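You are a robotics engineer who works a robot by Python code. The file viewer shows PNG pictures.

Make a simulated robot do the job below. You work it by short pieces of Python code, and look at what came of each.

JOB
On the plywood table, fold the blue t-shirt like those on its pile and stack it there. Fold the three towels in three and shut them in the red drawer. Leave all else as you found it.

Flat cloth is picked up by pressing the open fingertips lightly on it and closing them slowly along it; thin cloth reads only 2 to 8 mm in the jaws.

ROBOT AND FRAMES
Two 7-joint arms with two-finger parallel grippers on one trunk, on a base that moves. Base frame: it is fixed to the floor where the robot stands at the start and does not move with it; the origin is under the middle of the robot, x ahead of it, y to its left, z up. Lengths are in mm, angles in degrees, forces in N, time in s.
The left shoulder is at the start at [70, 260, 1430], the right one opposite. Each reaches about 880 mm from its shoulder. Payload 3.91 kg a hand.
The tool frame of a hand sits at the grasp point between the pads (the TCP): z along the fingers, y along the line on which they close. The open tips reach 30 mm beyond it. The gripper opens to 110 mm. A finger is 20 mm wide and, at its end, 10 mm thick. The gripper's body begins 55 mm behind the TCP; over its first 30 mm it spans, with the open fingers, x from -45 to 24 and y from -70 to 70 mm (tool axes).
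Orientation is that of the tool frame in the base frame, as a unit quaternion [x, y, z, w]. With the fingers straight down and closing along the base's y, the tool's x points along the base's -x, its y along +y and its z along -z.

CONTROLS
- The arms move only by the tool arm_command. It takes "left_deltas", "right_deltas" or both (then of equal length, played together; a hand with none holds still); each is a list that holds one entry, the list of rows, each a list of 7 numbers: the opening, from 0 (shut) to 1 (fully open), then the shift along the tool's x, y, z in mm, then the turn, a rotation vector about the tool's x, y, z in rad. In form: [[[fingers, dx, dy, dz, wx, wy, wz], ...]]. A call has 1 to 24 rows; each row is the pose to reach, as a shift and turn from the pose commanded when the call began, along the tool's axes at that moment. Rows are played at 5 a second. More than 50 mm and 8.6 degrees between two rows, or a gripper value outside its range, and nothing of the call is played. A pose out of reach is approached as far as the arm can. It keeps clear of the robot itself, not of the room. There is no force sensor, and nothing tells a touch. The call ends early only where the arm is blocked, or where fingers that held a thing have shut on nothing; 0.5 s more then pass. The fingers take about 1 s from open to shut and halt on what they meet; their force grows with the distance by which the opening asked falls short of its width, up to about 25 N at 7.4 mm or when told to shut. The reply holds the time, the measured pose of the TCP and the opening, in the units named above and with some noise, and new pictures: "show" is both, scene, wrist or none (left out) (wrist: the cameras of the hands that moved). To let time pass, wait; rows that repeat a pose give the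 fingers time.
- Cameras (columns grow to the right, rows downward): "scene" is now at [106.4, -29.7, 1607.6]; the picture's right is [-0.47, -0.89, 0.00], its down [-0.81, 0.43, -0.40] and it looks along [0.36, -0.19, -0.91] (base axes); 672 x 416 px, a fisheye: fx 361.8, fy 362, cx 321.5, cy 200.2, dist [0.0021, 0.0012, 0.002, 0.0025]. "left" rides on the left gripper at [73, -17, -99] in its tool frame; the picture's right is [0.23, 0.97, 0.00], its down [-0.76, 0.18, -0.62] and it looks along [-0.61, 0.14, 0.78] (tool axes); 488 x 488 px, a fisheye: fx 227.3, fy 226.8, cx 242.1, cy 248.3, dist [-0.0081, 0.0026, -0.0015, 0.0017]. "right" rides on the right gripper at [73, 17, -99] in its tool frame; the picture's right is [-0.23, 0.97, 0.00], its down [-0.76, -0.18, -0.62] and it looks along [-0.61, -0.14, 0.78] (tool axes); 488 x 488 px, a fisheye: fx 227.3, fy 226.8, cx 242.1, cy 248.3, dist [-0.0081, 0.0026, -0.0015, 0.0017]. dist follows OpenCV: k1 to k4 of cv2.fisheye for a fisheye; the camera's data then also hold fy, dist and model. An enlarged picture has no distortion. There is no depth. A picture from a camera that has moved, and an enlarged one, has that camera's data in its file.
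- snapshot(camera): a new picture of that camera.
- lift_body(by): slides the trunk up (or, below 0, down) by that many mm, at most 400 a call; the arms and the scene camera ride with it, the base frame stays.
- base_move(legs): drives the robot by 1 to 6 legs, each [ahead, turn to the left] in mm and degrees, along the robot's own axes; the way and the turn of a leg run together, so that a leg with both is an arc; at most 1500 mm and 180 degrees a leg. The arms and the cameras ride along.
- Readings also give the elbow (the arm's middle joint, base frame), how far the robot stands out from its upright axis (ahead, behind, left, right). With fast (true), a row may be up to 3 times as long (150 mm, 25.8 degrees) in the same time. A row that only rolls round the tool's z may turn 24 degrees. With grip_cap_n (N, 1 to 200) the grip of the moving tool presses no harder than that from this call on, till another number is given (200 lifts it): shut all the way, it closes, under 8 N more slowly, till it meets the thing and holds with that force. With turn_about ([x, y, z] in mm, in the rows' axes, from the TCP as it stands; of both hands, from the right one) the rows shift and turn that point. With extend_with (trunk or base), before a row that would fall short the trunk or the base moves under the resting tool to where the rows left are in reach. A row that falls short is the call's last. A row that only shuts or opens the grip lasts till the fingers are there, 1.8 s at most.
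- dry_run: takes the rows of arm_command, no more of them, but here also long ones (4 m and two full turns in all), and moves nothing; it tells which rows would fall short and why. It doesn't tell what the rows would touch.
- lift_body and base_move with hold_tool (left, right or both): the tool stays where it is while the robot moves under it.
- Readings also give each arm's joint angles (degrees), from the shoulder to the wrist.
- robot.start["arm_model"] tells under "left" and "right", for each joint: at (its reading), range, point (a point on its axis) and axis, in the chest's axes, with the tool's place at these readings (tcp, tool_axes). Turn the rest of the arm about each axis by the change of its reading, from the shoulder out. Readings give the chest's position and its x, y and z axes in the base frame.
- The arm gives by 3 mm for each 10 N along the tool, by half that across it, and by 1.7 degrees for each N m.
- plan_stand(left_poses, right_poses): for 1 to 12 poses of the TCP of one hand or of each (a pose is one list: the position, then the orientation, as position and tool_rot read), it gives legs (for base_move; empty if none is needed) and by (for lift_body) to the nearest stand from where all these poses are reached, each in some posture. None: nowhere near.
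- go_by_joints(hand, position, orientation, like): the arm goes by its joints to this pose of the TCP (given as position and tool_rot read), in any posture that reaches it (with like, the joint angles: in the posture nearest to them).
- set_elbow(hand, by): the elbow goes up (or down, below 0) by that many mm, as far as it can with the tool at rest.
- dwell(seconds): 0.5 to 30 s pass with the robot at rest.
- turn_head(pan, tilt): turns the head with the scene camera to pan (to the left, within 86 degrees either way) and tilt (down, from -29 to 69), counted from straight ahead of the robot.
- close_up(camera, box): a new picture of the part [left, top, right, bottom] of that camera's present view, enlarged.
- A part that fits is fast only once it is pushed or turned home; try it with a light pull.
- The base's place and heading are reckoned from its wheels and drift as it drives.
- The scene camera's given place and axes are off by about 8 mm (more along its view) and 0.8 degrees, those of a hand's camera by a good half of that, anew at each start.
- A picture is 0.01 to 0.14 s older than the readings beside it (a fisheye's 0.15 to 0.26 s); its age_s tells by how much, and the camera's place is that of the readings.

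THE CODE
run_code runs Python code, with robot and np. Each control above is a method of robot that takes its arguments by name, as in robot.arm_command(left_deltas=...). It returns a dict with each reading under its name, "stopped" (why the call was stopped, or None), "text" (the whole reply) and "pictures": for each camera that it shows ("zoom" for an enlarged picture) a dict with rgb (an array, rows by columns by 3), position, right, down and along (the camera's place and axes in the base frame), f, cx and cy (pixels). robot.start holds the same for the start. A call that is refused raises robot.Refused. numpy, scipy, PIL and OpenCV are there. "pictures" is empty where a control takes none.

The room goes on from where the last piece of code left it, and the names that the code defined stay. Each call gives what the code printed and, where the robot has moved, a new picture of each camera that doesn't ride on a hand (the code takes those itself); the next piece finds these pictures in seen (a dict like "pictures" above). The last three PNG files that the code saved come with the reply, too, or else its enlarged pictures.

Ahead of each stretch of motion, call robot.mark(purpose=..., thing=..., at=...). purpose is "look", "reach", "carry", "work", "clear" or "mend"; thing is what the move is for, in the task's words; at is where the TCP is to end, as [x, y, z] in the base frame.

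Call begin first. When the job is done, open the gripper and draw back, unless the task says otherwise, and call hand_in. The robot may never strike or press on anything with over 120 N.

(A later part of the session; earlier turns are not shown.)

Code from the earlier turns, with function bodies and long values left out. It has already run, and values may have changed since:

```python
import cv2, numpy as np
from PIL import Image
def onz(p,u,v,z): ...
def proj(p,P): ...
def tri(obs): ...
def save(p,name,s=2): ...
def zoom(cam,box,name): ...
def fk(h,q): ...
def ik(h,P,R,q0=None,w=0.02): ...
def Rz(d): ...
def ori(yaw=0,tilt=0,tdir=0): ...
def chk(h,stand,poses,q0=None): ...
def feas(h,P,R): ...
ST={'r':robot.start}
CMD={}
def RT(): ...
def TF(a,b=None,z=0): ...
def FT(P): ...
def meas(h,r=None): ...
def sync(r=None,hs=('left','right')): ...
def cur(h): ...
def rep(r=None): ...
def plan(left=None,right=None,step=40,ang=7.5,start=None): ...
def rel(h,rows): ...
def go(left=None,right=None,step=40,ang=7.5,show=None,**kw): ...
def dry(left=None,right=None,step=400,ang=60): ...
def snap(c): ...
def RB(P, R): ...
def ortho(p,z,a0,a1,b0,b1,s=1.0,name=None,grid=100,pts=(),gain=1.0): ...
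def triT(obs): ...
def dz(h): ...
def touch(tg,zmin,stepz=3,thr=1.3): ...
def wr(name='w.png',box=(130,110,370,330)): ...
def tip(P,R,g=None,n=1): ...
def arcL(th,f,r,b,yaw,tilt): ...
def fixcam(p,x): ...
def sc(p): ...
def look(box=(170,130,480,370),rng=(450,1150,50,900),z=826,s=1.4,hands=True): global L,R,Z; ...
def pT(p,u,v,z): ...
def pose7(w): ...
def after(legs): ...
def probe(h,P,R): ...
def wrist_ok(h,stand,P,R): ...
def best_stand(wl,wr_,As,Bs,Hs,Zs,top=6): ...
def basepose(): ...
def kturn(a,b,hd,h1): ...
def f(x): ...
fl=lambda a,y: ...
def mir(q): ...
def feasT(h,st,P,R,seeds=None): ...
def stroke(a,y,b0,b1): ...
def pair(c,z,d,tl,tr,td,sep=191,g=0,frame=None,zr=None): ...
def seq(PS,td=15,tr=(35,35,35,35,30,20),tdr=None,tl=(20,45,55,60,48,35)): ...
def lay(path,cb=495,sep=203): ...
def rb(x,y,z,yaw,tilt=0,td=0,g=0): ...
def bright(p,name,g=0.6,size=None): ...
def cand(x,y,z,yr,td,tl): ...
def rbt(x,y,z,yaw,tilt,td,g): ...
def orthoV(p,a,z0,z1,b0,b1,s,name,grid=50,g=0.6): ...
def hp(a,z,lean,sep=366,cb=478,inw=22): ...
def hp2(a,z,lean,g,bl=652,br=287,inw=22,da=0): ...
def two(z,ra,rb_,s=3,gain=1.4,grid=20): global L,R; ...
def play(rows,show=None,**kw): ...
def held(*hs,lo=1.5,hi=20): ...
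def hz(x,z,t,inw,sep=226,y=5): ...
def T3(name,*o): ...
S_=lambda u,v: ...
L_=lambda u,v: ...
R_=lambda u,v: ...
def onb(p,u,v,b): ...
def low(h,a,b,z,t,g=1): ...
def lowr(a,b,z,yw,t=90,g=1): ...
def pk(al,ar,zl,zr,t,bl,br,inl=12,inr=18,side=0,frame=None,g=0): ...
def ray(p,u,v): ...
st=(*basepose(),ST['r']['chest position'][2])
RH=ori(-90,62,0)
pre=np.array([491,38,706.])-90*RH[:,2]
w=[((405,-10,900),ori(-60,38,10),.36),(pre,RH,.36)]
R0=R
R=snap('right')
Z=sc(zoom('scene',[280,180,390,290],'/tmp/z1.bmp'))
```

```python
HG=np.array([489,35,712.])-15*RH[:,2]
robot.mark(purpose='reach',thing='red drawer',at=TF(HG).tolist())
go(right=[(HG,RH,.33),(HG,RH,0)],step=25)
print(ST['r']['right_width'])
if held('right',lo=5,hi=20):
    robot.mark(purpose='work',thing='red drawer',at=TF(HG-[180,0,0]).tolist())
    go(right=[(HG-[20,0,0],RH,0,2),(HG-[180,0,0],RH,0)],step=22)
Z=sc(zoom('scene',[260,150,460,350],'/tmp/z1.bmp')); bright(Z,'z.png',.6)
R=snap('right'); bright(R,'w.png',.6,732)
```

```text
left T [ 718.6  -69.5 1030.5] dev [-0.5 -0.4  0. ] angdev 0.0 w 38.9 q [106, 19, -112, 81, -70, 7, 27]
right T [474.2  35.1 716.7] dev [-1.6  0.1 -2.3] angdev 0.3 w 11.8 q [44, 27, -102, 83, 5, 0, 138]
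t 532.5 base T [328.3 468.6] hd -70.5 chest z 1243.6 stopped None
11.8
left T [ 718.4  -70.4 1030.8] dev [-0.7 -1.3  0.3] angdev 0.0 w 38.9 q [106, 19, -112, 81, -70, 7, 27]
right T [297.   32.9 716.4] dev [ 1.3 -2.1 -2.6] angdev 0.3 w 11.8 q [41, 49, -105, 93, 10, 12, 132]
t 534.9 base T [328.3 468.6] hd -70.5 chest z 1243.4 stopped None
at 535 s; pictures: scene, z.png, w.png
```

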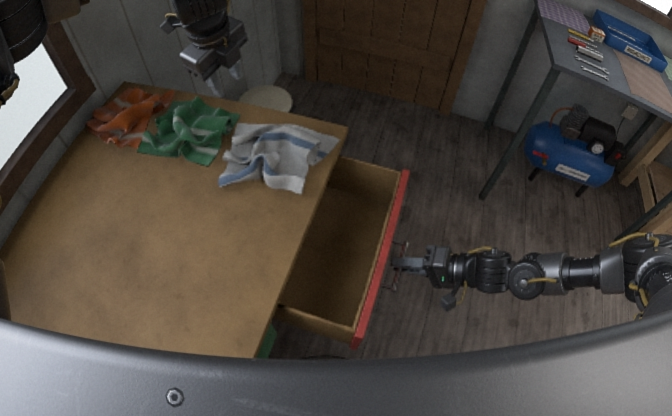

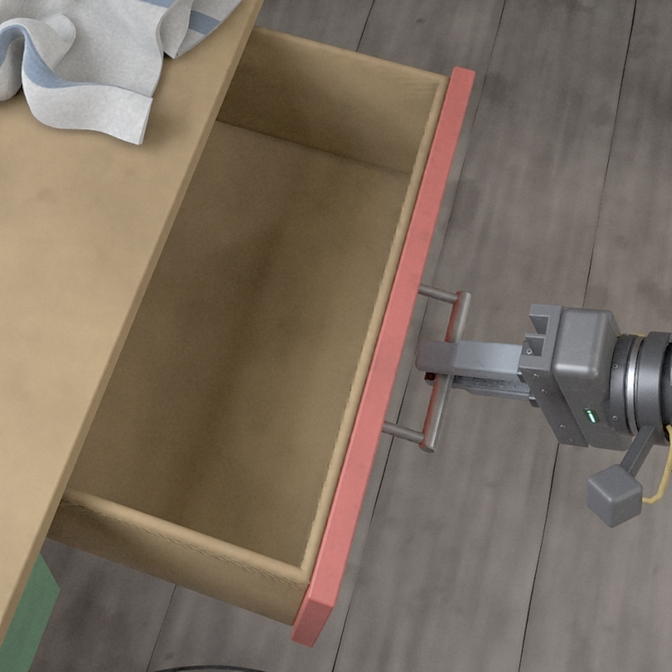

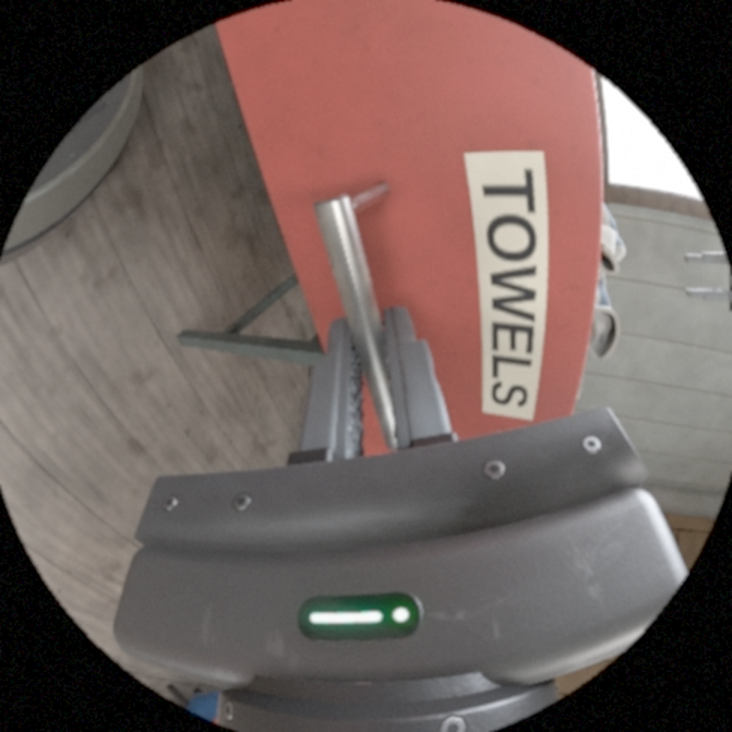

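```python
robot.mark(purpose='work',thing='red drawer',at=TF(HG-[360,0,0]).tolist())
for d in range(205,381,25):
    P=HG-[d,d*0.013,2.3]
    rows=plan(right=[(P,RH,0)],step=14)
    r=robot.arm_command(right_deltas=rel('right',rows['right'])); ST['r']=r; CMD['right']=rows['right'][-1][:2]
    dv=FT(meas('right')[0])-P; print(d,dv,r['right_width'],r['stopped'])
    if dv[0]>4.5 or r['stopped'] or r['right_width']<9 or 'short' in r['text']: break
Z=sc(zoom('scene',[270,150,500,380],'/tmp/z1.bmp')); bright(Z,'z.png',.6)
R=snap('right'); bright(R,'w.png',.6,732)
```

```text
205 [ 2.6  0.3 -0.3] 11.8 None
230 [ 2.4  0.2 -0.4] 11.8 None
255 [ 2.5  0.2 -0.4] 11.8 None
280 [ 2.8  0.2 -0.5] 11.8 None
305 [ 2.5  0.3 -0.5] 11.8 None
330 [ 2.6  0.2 -0.5] 11.8 None
355 [ 2.9  0.3 -0.6] 11.8 None
380 [ 2.5  0.3 -0.6] 11.8 None
at 541 s; pictures: scene, z.png, w.png
```

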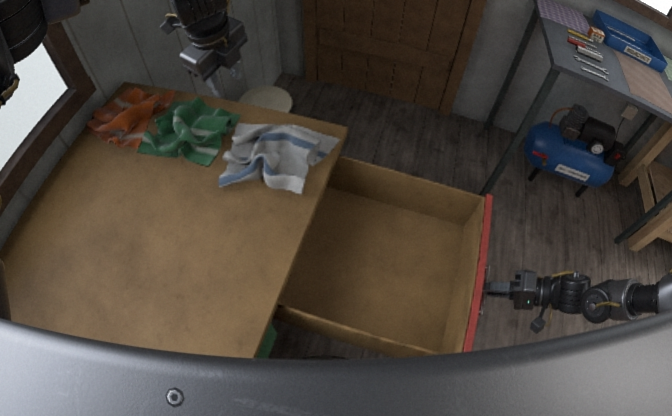

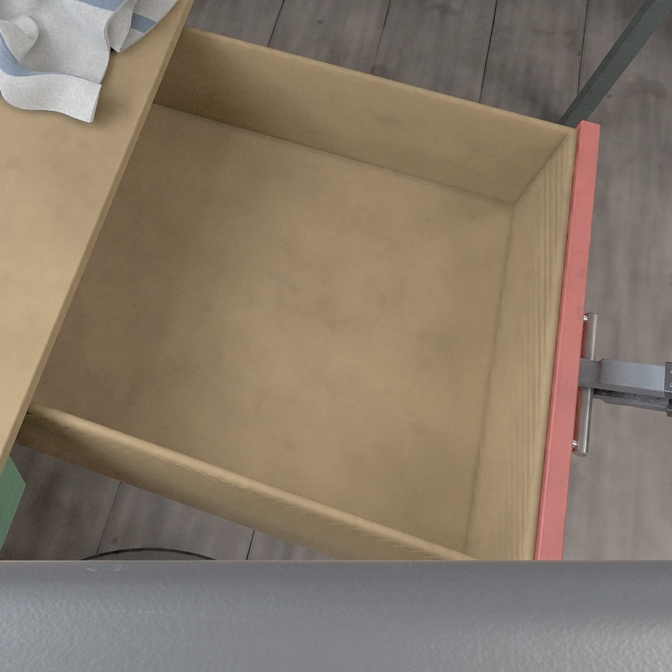

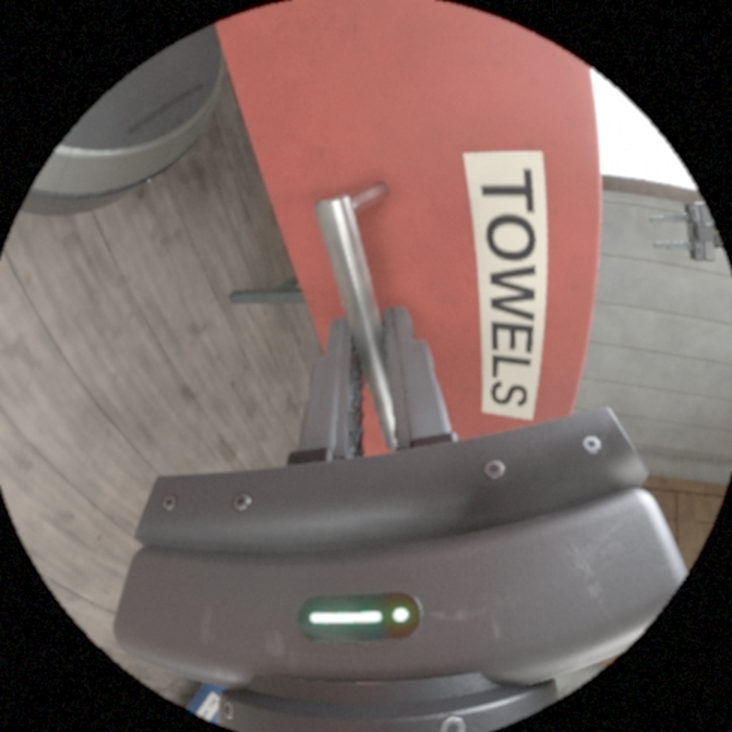

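```python
robot.mark(purpose='work',thing='red drawer',at=TF(HG-[440,0,0]).tolist())
for d in range(400,441,20):
    P=HG-[d,d*0.013,2.3]
    rows=plan(right=[(P,RH,0)],step=11)
    r=robot.arm_command(right_deltas=rel('right',rows['right'])); ST['r']=r; CMD['right']=rows['right'][-1][:2]
    dv=FT(meas('right')[0])-P; print(d,dv,r['right_width'],r['stopped'])
    if dv[0]>4.5 or r['stopped'] or r['right_width']<9 or 'short' in r['text']: break
Z=sc(zoom('scene',[270,140,530,400],'/tmp/z1.bmp')); bright(Z,'z.png',.6)
ortho(Z,785,50,560,-200,270,1.8,'o.png',grid=50,gain=1.8)
L=snap('left'); bright(L,'w.png',.8,976)
```

```text
400 [ 2.2  0.2 -0.6] 11.8 None
420 [ 2.1  0.3 -0.6] 11.8 None
440 [12.5  0.   2. ] 11.8 None
at 544 s; pictures: scene, z.png, o.png, w.png
```

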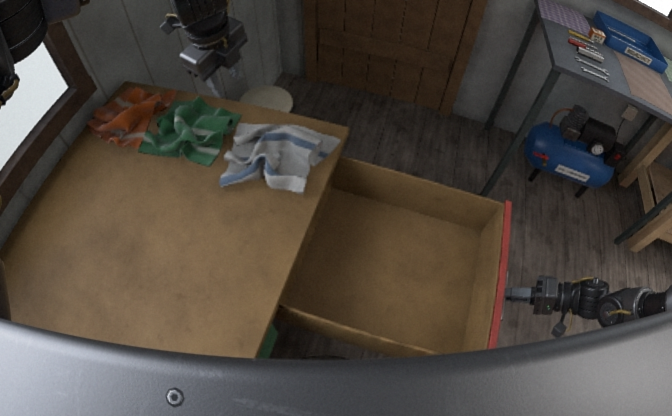

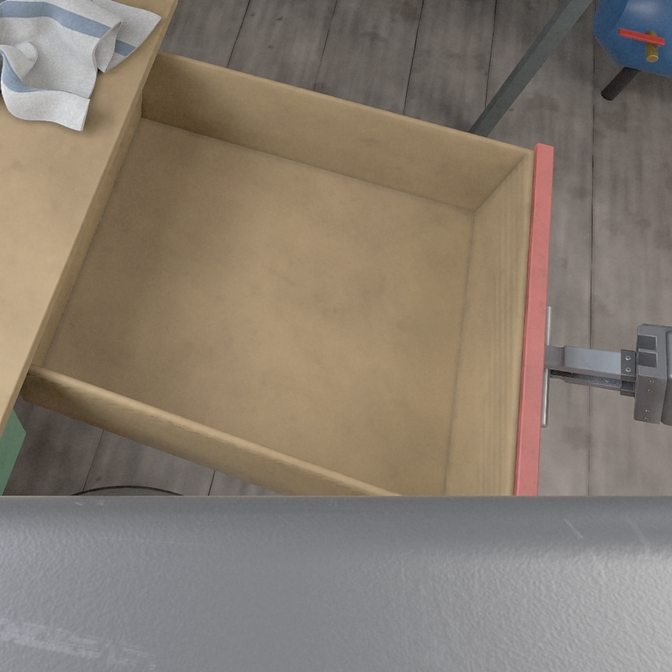

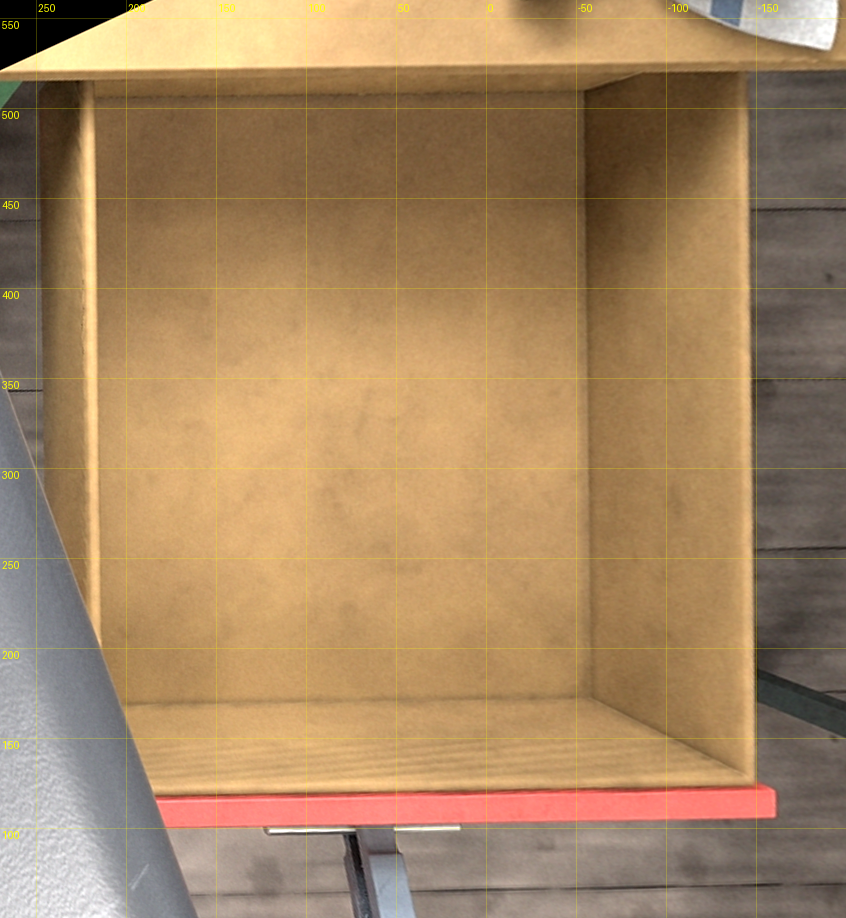

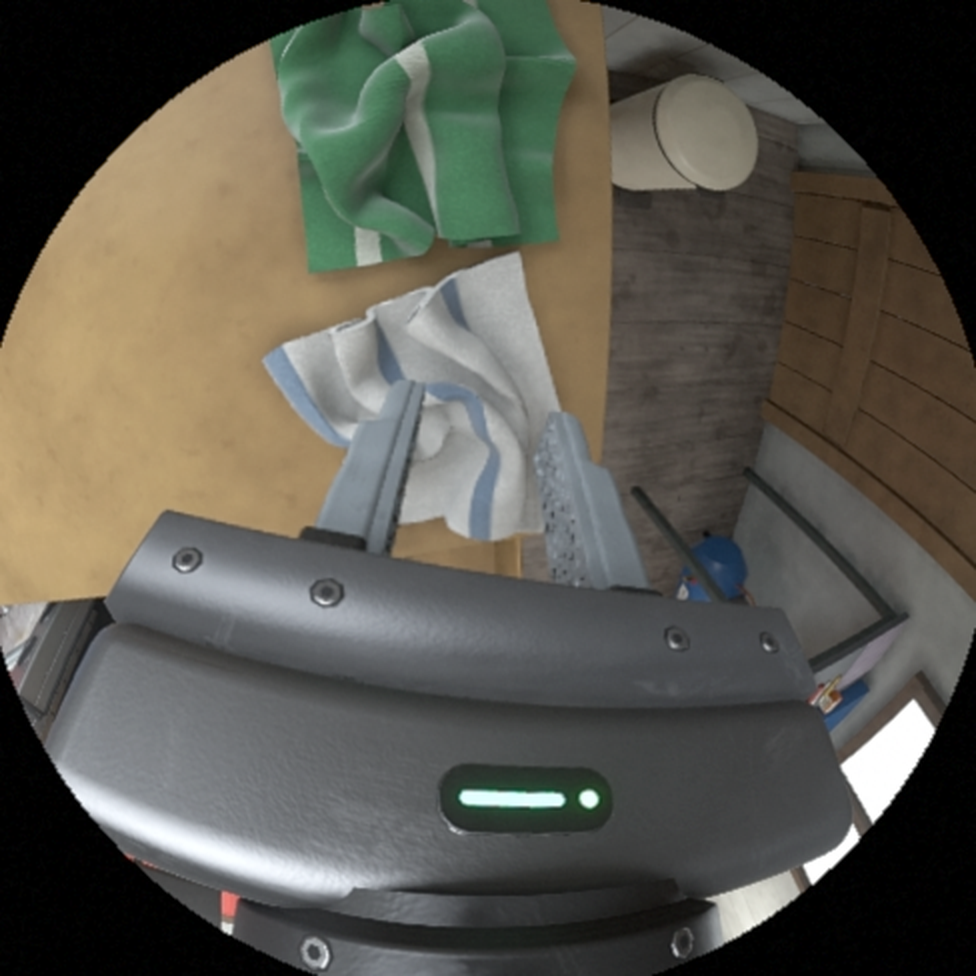

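```python
P=HG-[425,5.5,2.3]; HOPEN=P.copy()
robot.mark(purpose='clear',thing='red drawer',at=TF(P-50*RH[:,2]).tolist())
go(right=[(P,RH,0),(P,RH,.33),(P-50*RH[:,2],RH,.33)],step=25)
wl=[((716,-62,1010),None,.33),((714,-52,975),None,.33),((712,-42,940),ori(-180),.33)]
wr_=[((30,25,850),ori(-85,55,0),.33),((250,-20,930),ori(-50,25,0),.33),((505,-62,940),ori(0),.33)]
dry(wl,wr_,step=120,ang=25)
robot.mark(purpose='reach',thing='white towel',at=TF(535,-147,940).tolist())
go(wl,wr_,step=45)
```

```text
left T [ 718.8  -68.7 1031. ] dev [-0.3  0.4  0.5] angdev 0.0 w 38.9 q [106, 19, -112, 81, -70, 7, 27]
right T [  6.   30.4 740.7] dev [-0.6  0.9  0.5] angdev 0.1 w 36.7 q [30, 72, -104, 78, 19, 50, 131]
t 545.4 base T [328.3 468.6] hd -70.5 chest z 1243.9 stopped None
every row is in reach
left T [712.7 -42.  940.1] dev [0.7 0.  0.1] angdev 0.2 w 36.0 q [96, 16, -112, 72, -72, 11, 37]
right T [504.6 -62.3 940.7] dev [-0.4 -0.3  0.7] angdev 0.0 w 36.7 q [97, -3, -113, 72, -69, 14, 97]
t 550.2 base T [328.3 468.6] hd -70.5 chest z 1243.7 stopped None
at 550 s; pictures: scene
```

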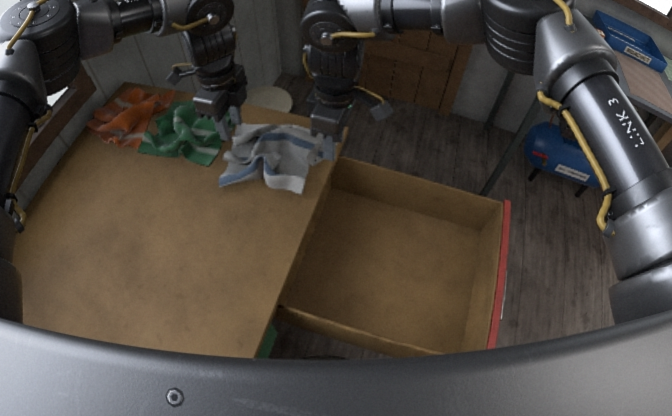

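```python
r=robot.base_move(legs=[[90,0]]); sync(r); rep()
two(825,(690,830,-210,-40),(480,620,-220,-50),s=4,gain=1.2,grid=10)
Image.fromarray(np.hstack([L['rgb'],R['rgb']])).resize((1464,732),Image.LANCZOS).save('w.png')
Z=sc(zoom('scene',[195,110,365,280],'/tmp/z1.bmp')); ortho(Z,825,480,830,-230,80,2.5,'z.png',grid=50,gain=1.2)
```

```text
left T [ 746.6 -129.4  939. ] dev [0. 0. 0.] angdev 0.0 w 36.0 q [96, 16, -112, 72, -72, 11, 37]
right T [ 538.6 -150.8  940.5] dev [0. 0. 0.] angdev 0.0 w 36.7 q [97, -3, -113, 72, -69, 14, 96]
t 552.0 base T [359.4 381.8] hd -70.5 chest z 1243.6 stopped None
at 552 s; pictures: scene, o.png, w.png, z.png
```

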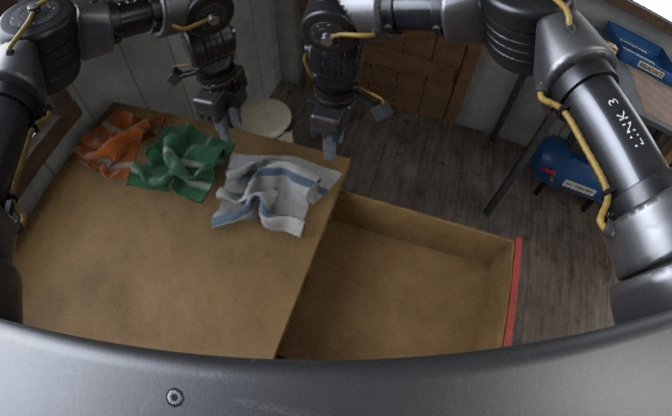

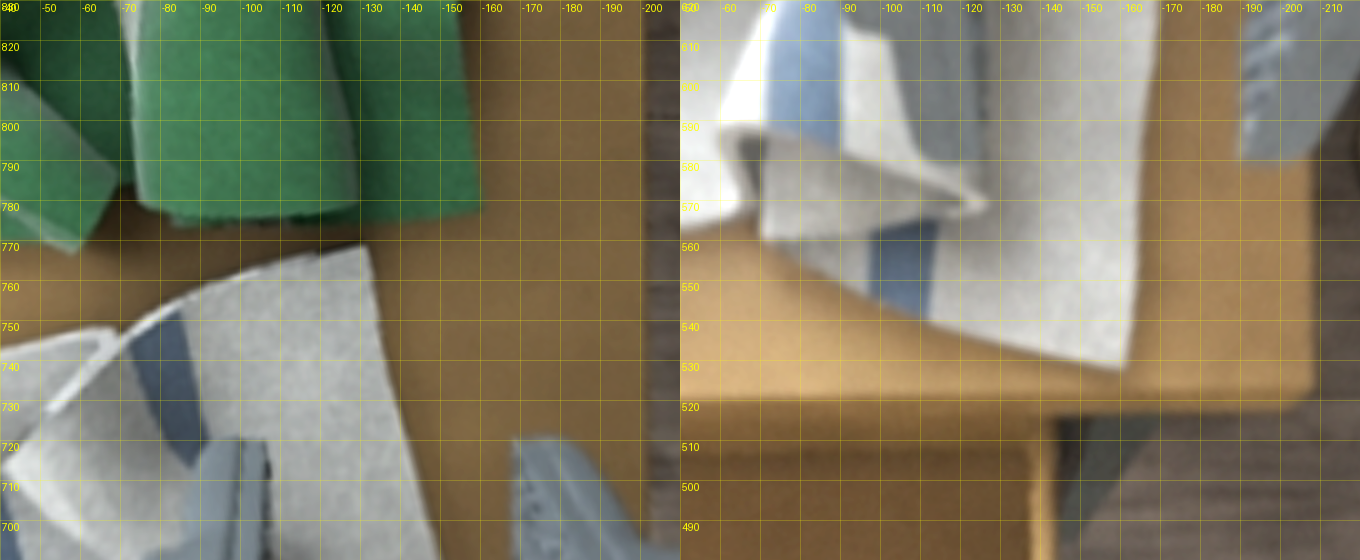

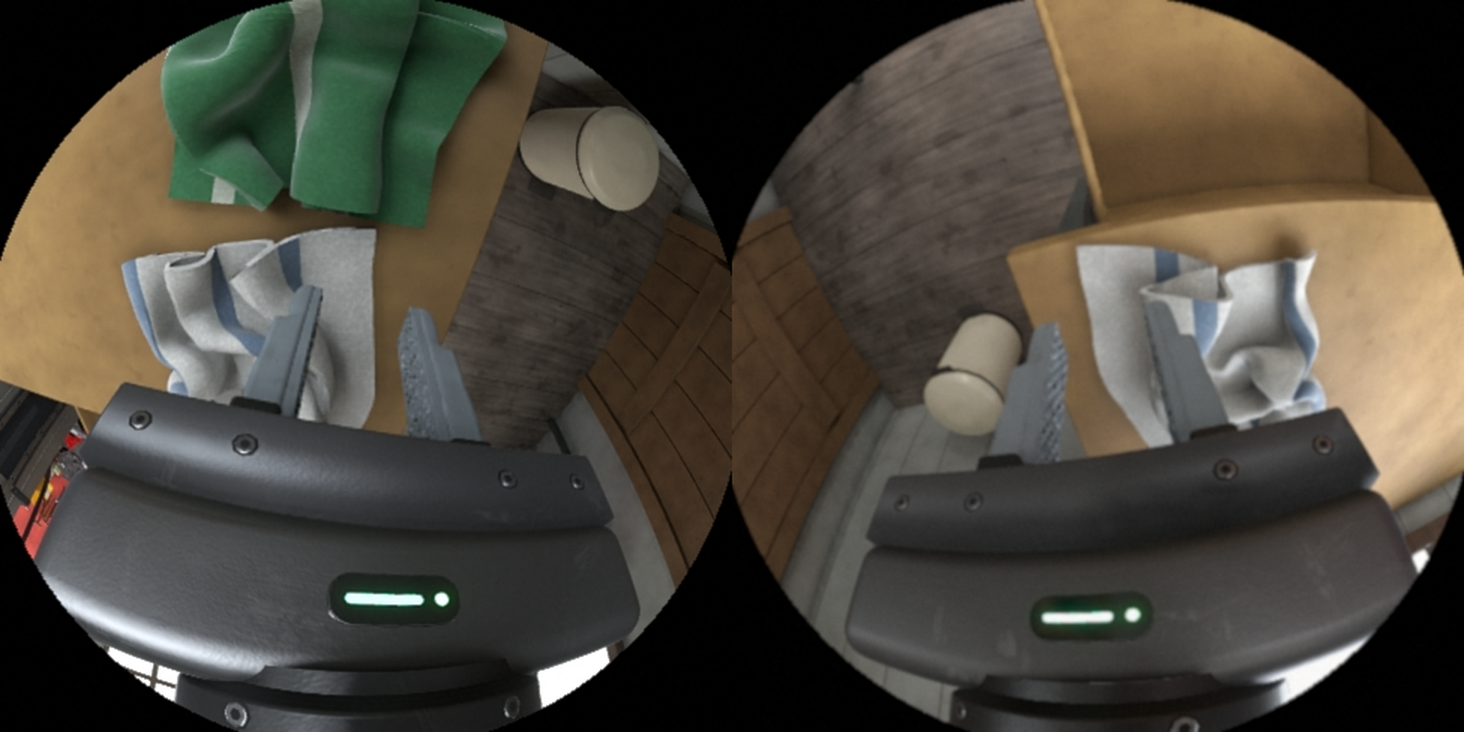

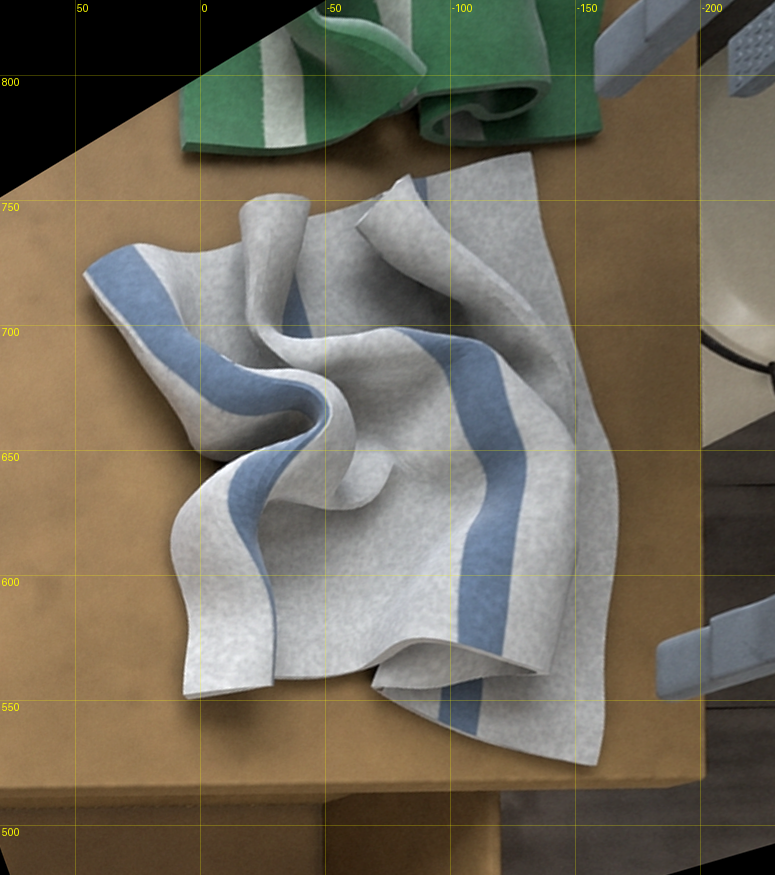

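```python
def pinch(tg,z=851.2,g=.33,sh=10,n=8,hover=885):
    """tg: hand -> (edge point a,b at finger centre, yaw, inward direction deg[, R]); outer finger 5 mm on the edge"""
    W={};C={}
    for h,t in tg.items():
        u=np.array([np.cos(np.radians(t[3])),np.sin(np.radians(t[3]))]); c=np.array(t[:2])+u*(5+g*55)
        Rr=t[4] if len(t)>4 else ori(t[2]); zz=z[h] if isinstance(z,dict) else z
        W[h]=[tip((*c,hover-30),Rr,g),tip((*c,zz+8-30),Rr,g),tip((*c,zz-30),Rr,g,2)]; C[h]=[tip((*(c+u*sh),zz-30),Rr,0,n),(None,None,0,2)]
    go(**W,step=30)
    print('lag',{h:round(dz(h),1) for h in tg})
    if ST['ok']: go(**C)
robot.mark(purpose='reach',thing='white towel',at=TF(546,-130,851).tolist())
pinch({'left':(749,-135,-168,102),'right':(546,-162.5,-2,88)})
wr()
```

```text
left T [ 744.  -111.1  854. ] dev [-0.2  1.3  2.8] angdev 0.2 w 35.8 q [87, 16, -115, 71, -65, 5, 49]
right T [ 547.1 -138.9  855.4] dev [0.3 0.5 4.2] angdev 0.4 w 36.5 q [87, -6, -117, 65, -64, 9, 96]
t 553.5 base T [359.3 382.2] hd -70.5 chest z 1245.8 stopped None
lag {'left': np.float64(2.8), 'right': np.float64(4.2)}
left T [ 741.1 -102.4  853.8] dev [-1.   0.2  2.6] angdev 0.3 w 4.3 q [87, 18, -114, 74, -66, 4, 50]
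right T [ 547.5 -129.6  855.3] dev [ 0.4 -0.3  4.1] angdev 0.3 w 0.0 q [87, -6, -116, 67, -65, 7, 98]
t 555.6 base T [359.3 382.1] hd -70.5 chest z 1245.6 stopped None
at 556 s; pictures: scene, w.png
```

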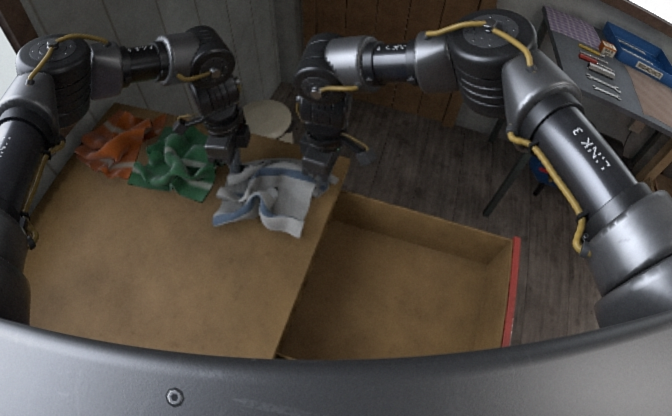

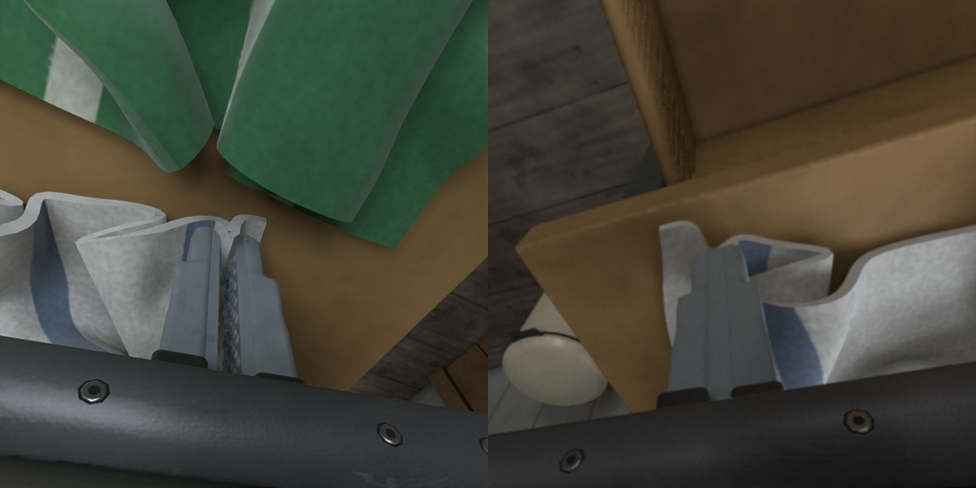

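```python
robot.mark(purpose='mend',thing='white towel',at=TF(546,-130,880).tolist())
go(right=[((547,-130,866),None,0),((546,-130,880),None,.4)],step=12)
two(825,(690,830,-210,-40),(480,620,-220,-50),s=4,gain=1.2,grid=10)
wr()
```

```text
left T [ 741.3 -102.5  853.7] dev [-0.8  0.1  2.5] angdev 0.1 w 4.3 q [87, 18, -114, 74, -65, 4, 50]
right T [ 545.5 -129.8  880. ] dev [-0.5  0.2  0. ] angdev 0.3 w 44.2 q [90, -5, -114, 70, -67, 8, 99]
t 557.3 base T [359.3 382.2] hd -70.5 chest z 1245.6 stopped None
at 557 s; pictures: scene, o.png, w.png
```

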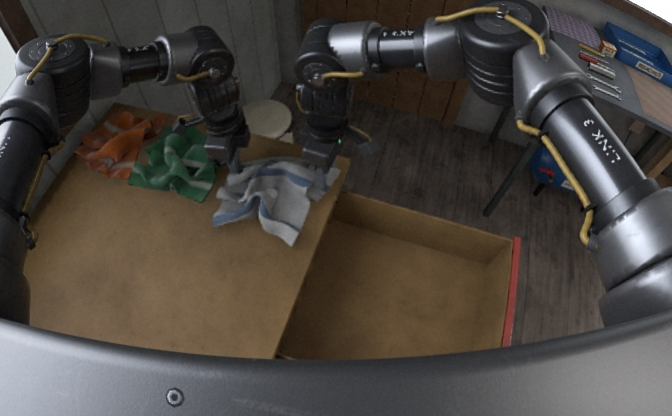

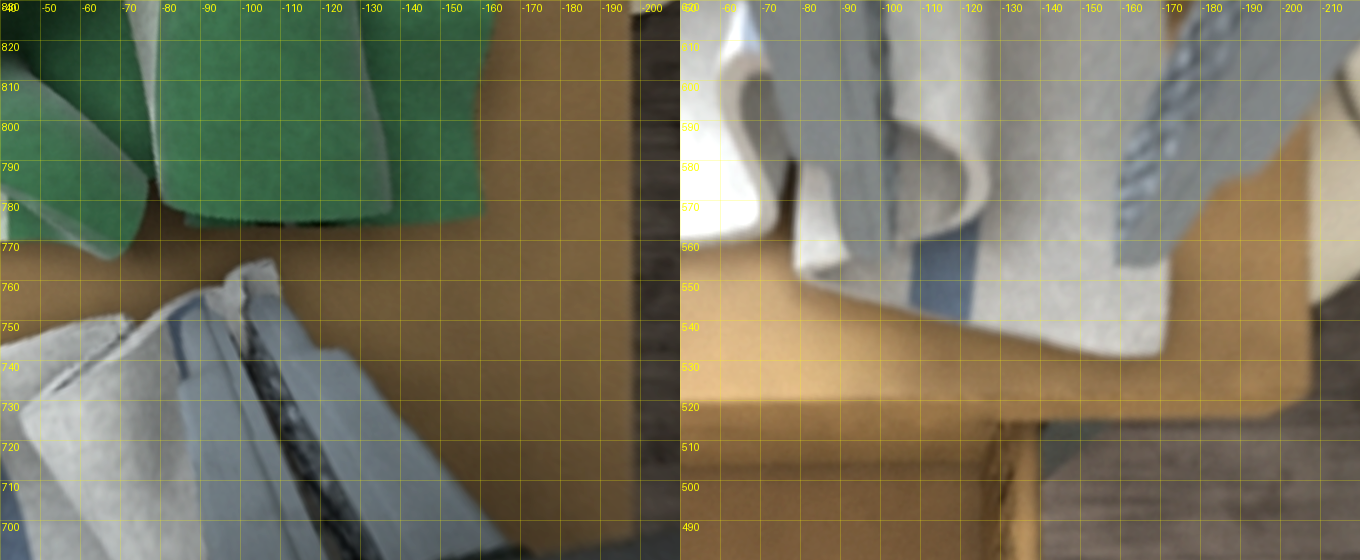

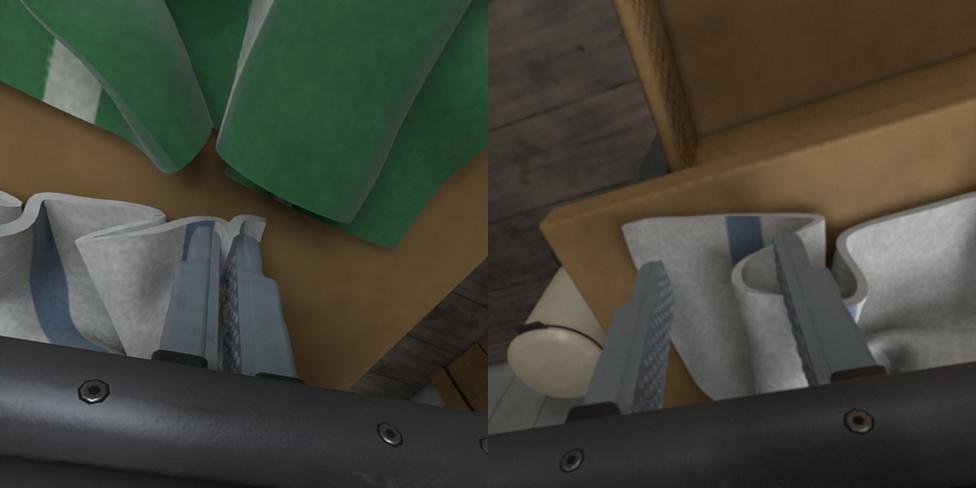

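```python
Rr=ori(-2); c=np.array([547,-140.])
go(right=[((*c,868),Rr,.4),((*c,852.8),Rr,.4,3)],step=30); print(dz('right'))
go(right=[((*(c+[0,4]),852.8),Rr,0,10),(None,None,0,2)])
wr()
```

```text
left T [ 741.3 -102.3  853.8] dev [-0.9  0.3  2.6] angdev 0.3 w 4.3 q [87, 18, -114, 74, -65, 4, 50]
right T [ 546.8 -140.   856.2] dev [-0.2 -0.   3.4] angdev 0.5 w 43.9 q [87, -6, -116, 65, -65, 8, 95]
t 558.5 base T [359.3 382.2] hd -70.5 chest z 1245.7 stopped None
3.4000000000002046
left T [ 741.3 -102.3  853.7] dev [-0.9  0.3  2.5] angdev 0.2 w 4.3 q [87, 18, -114, 75, -66, 4, 50]
right T [ 547.2 -136.6  856.1] dev [ 0.2 -0.6  3.3] angdev 0.5 w 7.4 q [88, -6, -117, 66, -64, 8, 97]
t 567.7 base T [359.3 382.2] hd -70.5 chest z 1243.6 stopped None
at 568 s; pictures: scene, w.png
```

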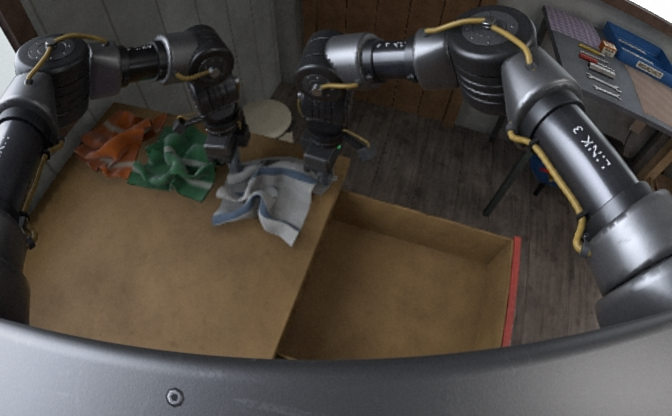

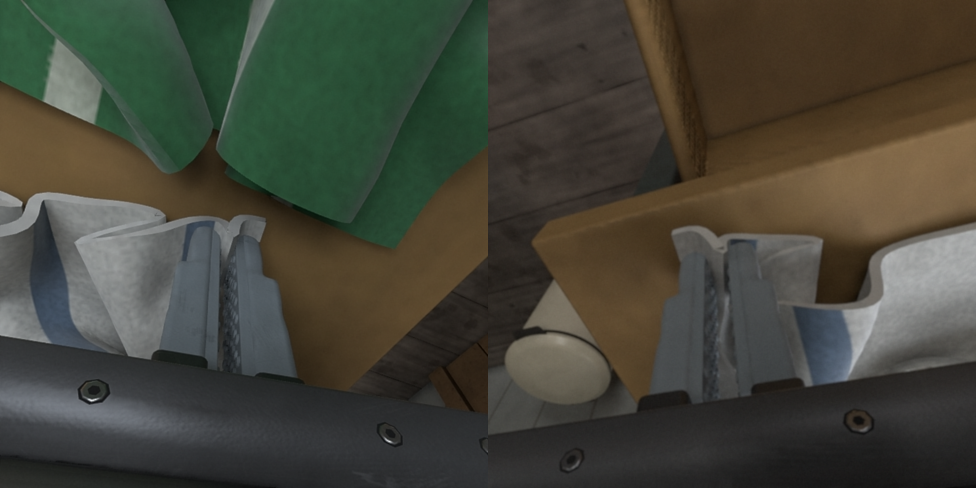

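```python
robot.mark(purpose='work',thing='white towel',at=TF(580,-20,1060).tolist())
go([((741,-100,875),None,0),((765,-20,1060),ori(-172),0)],[((547,-134,877),None,0),((570,-50,1060),ori(6),0)],step=30)
Z=sc(zoom('scene',[170,60,400,290],'/tmp/z1.bmp')); bright(Z,'z.png',.8,1008)
wr(box=(100,80,400,380))
```

```text
left T [ 763.2  -20.  1060.8] dev [-1.8 -0.   0.8] angdev 0.3 w 4.3 q [118, 30, -118, 107, -70, 18, 62]
right T [ 569.6  -49.1 1060.8] dev [-0.4  0.9  0.8] angdev 0.1 w 6.7 q [113, -8, -107, 89, -70, 23, 111]
t 570.5 base T [359.3 382.2] hd -70.5 chest z 1244.1 stopped None
at 573 s; pictures: scene, z.png, w.png
```

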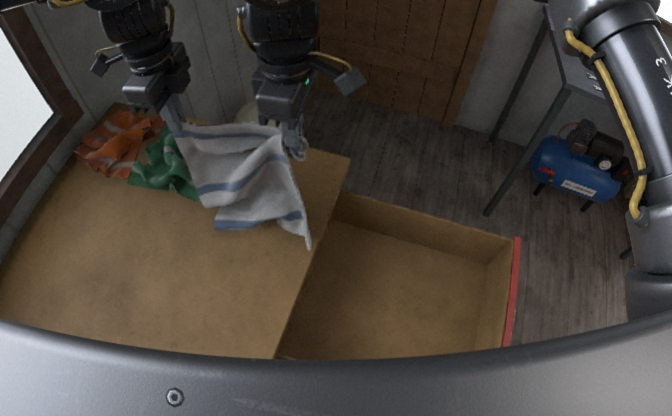

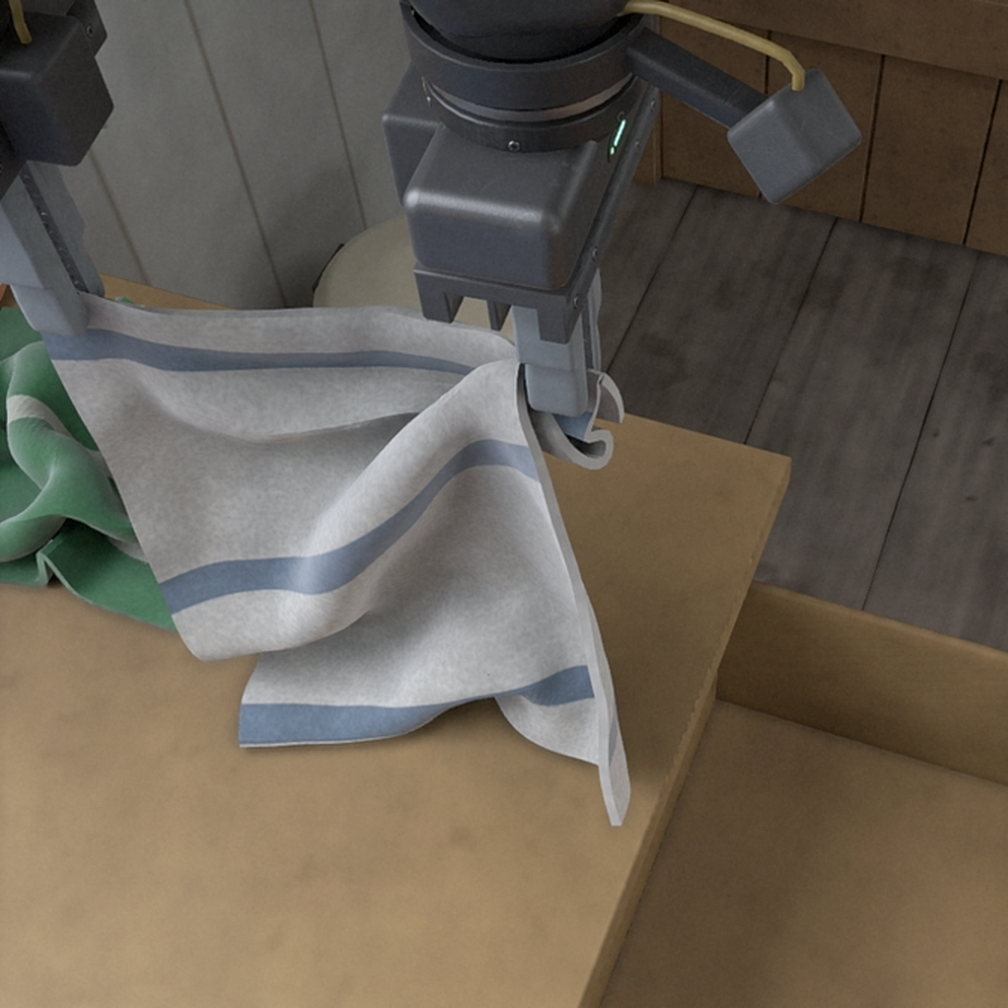

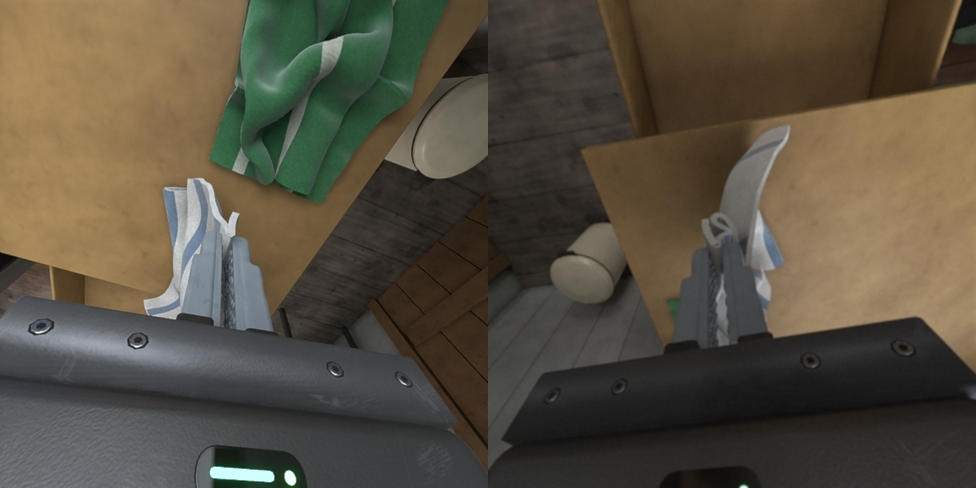

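```python
robot.mark(purpose='work',thing='white towel',at=TF(570,-49,1190).tolist())
r=robot.lift_body(by=130); sync(r); rep()
for x,z,t in [(330,1240,0),(330,1240,-15),(380,1240,0),(300,1200,0),(300,1200,-15),(660,855,0),(680,855,12),(700,855,20)]:
    print(x,z,t,probe('left',(x,100,z),ori(-90,t,0)),probe('right',(x,-100,z),ori(90,t,0)))
Z=sc(zoom('scene',[170,60,400,290],'/tmp/z1.bmp')); bright(Z,'z.png',.8,1008)
```

```text
left T [ 763.9  -19.8 1189.8] dev [0. 0. 0.] angdev 0.0 w 4.3 q [118, 31, -118, 107, -70, 19, 62]
right T [ 570.   -49.4 1190.3] dev [0. 0. 0.] angdev 0.0 w 6.7 q [113, -8, -107, 89, -70, 23, 111]
t 574.8 base T [359.3 382.2] hd -70.5 chest z 1373.1 stopped None
330 1240 0 ok ok
330 1240 -15 T-200 ok
380 1240 0 T-200 ok
300 1200 0 ok T-50
300 1200 -15 ok ok
660 855 0 T-150 ok*
680 855 12 ok* ok
700 855 20 ok ok
at 578 s; pictures: scene, z.png
```

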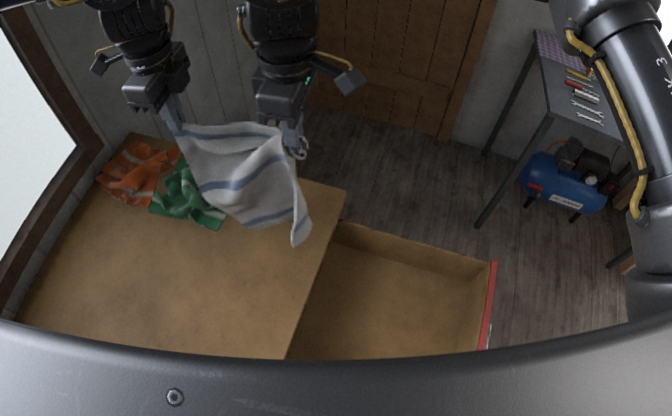

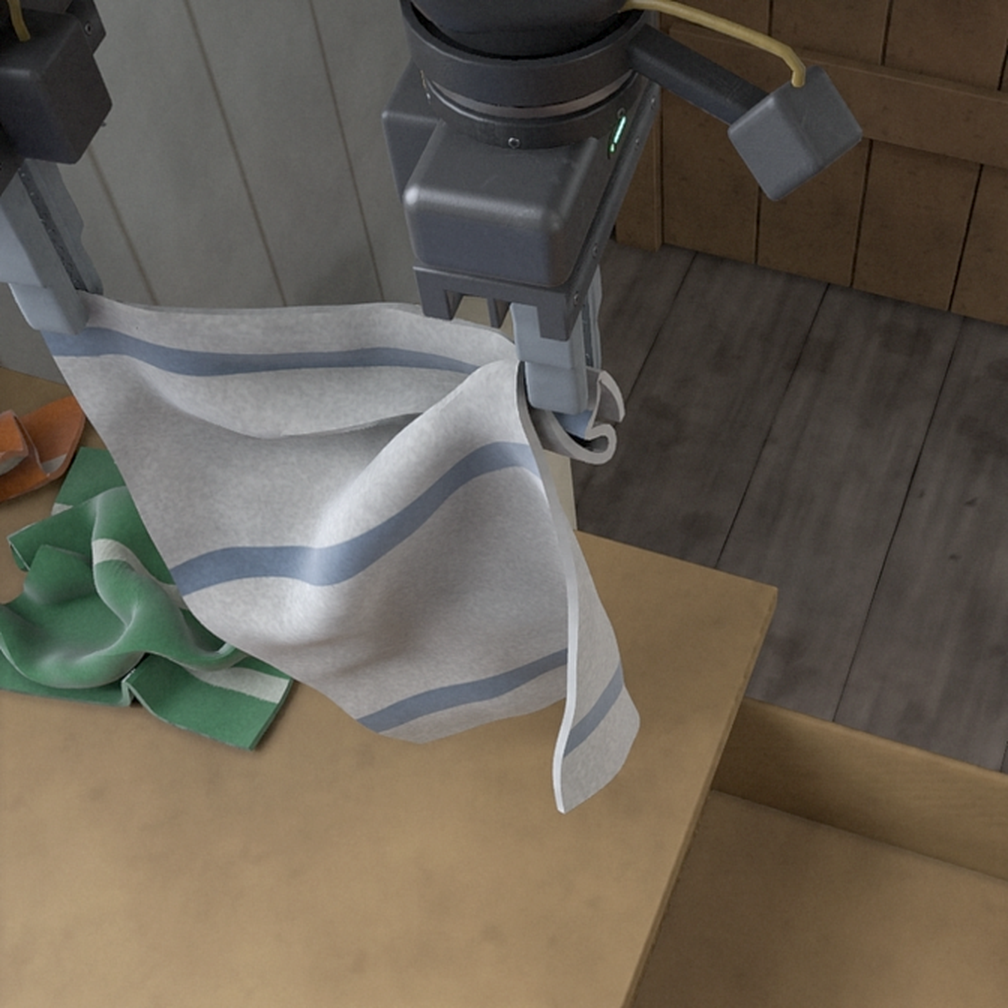

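```python
l=RB((470,130,1225),ori(-92,8,0))+(0,); r_=RB((462,-62,1215),ori(88,8,0))+(0,)
dry([l],[r_],step=50,ang=10)
robot.mark(purpose='work',thing='white towel',at=TF(825,320,1215).tolist())
go([l],[r_],step=30)
if held('left','right'):
    r=robot.base_move(legs=[[0,71.5]]); sync(r); rep()
Z=sc(zoom('scene',[190,20,470,300],'/tmp/z1.bmp')); bright(Z,'z.png',.8,1008)
```

```text
every row is in reach
left T [ 637.4  -17.9 1225.4] dev [-1.3 -0.4  0.4] angdev 0.4 w 4.3 q [120, 18, -108, 118, -70, 14, 97]
right T [ 452.9  -75.  1214.9] dev [-2.2 -0.9 -0.1] angdev 0.3 w 6.7 q [119, 10, -106, 116, -70, 13, 107]
t 579.9 base T [359.3 382.2] hd -70.5 chest z 1373.8 stopped None
left T [ 835.1  492.7 1225.8] dev [0. 0. 0.] angdev 0.0 w 4.3 q [120, 18, -108, 118, -70, 14, 97]
right T [ 820.8  300.6 1215.5] dev [0. 0. 0.] angdev 0.0 w 5.8 q [119, 10, -106, 116, -70, 13, 107]
t 584.0 base T [361.  386.7] hd -1.3 chest z 1373.8 stopped None
at 585 s; pictures: scene, z.png
```

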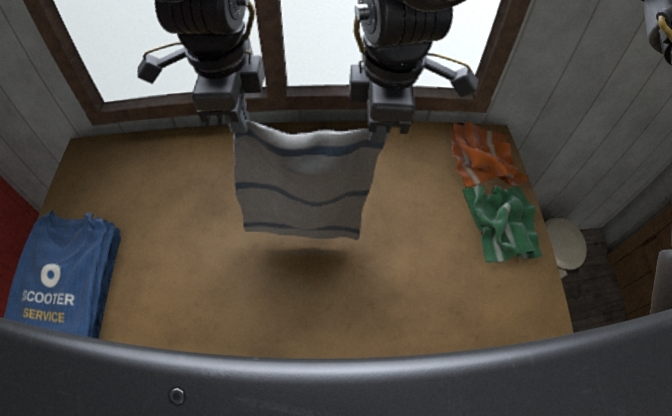

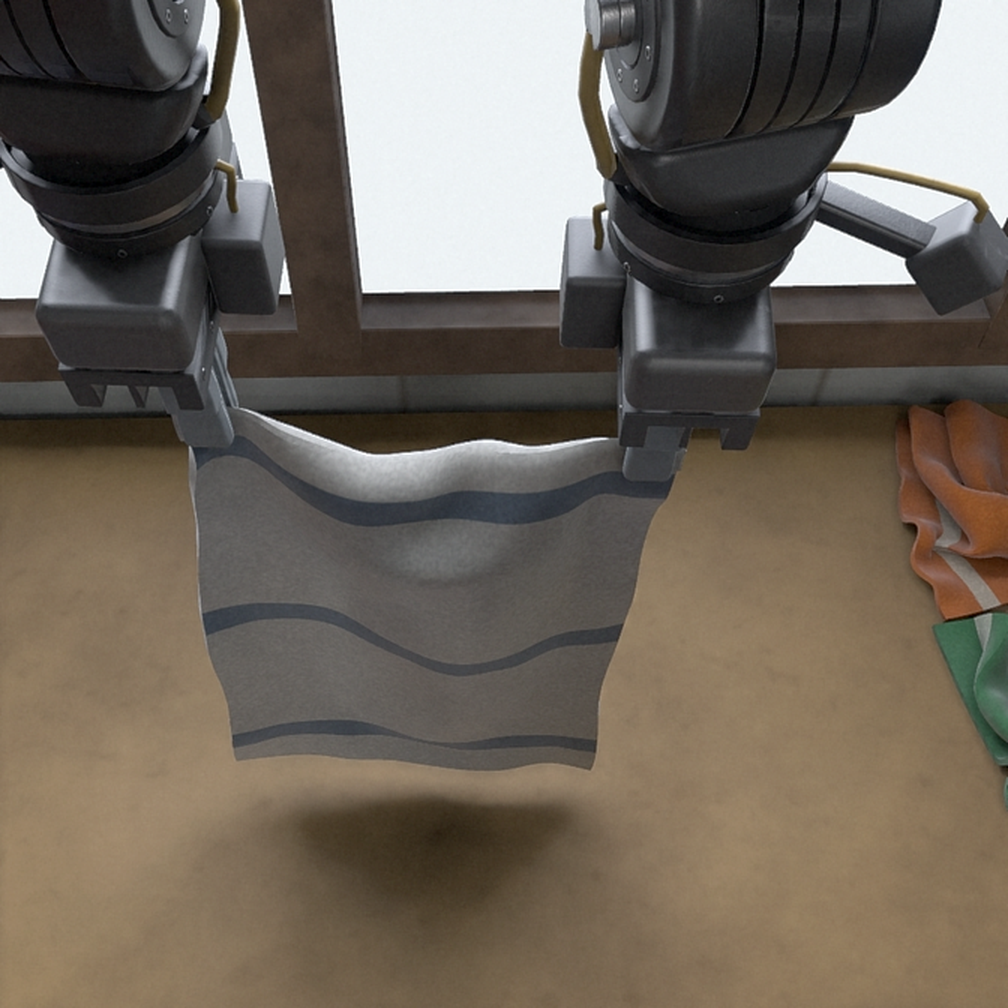

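```python
Z=sc(zoom('scene',[220,100,400,280],'/tmp/z1.bmp')); bright(Z,'z.png',.7)
L=robot.close_up(camera='left',box=[150,60,350,260])['pictures']['zoom']; R=robot.close_up(camera='right',box=[134,60,334,260])['pictures']['zoom']
Image.fromarray(np.hstack([L['rgb'],R['rgb']])).resize((1952,976),Image.LANCZOS).save('w.png')
orthoV(Z,832,820,1230,230,560,2.2,'o.png')
```

```text
at 587 s; pictures: z.png, w.png, o.png
```

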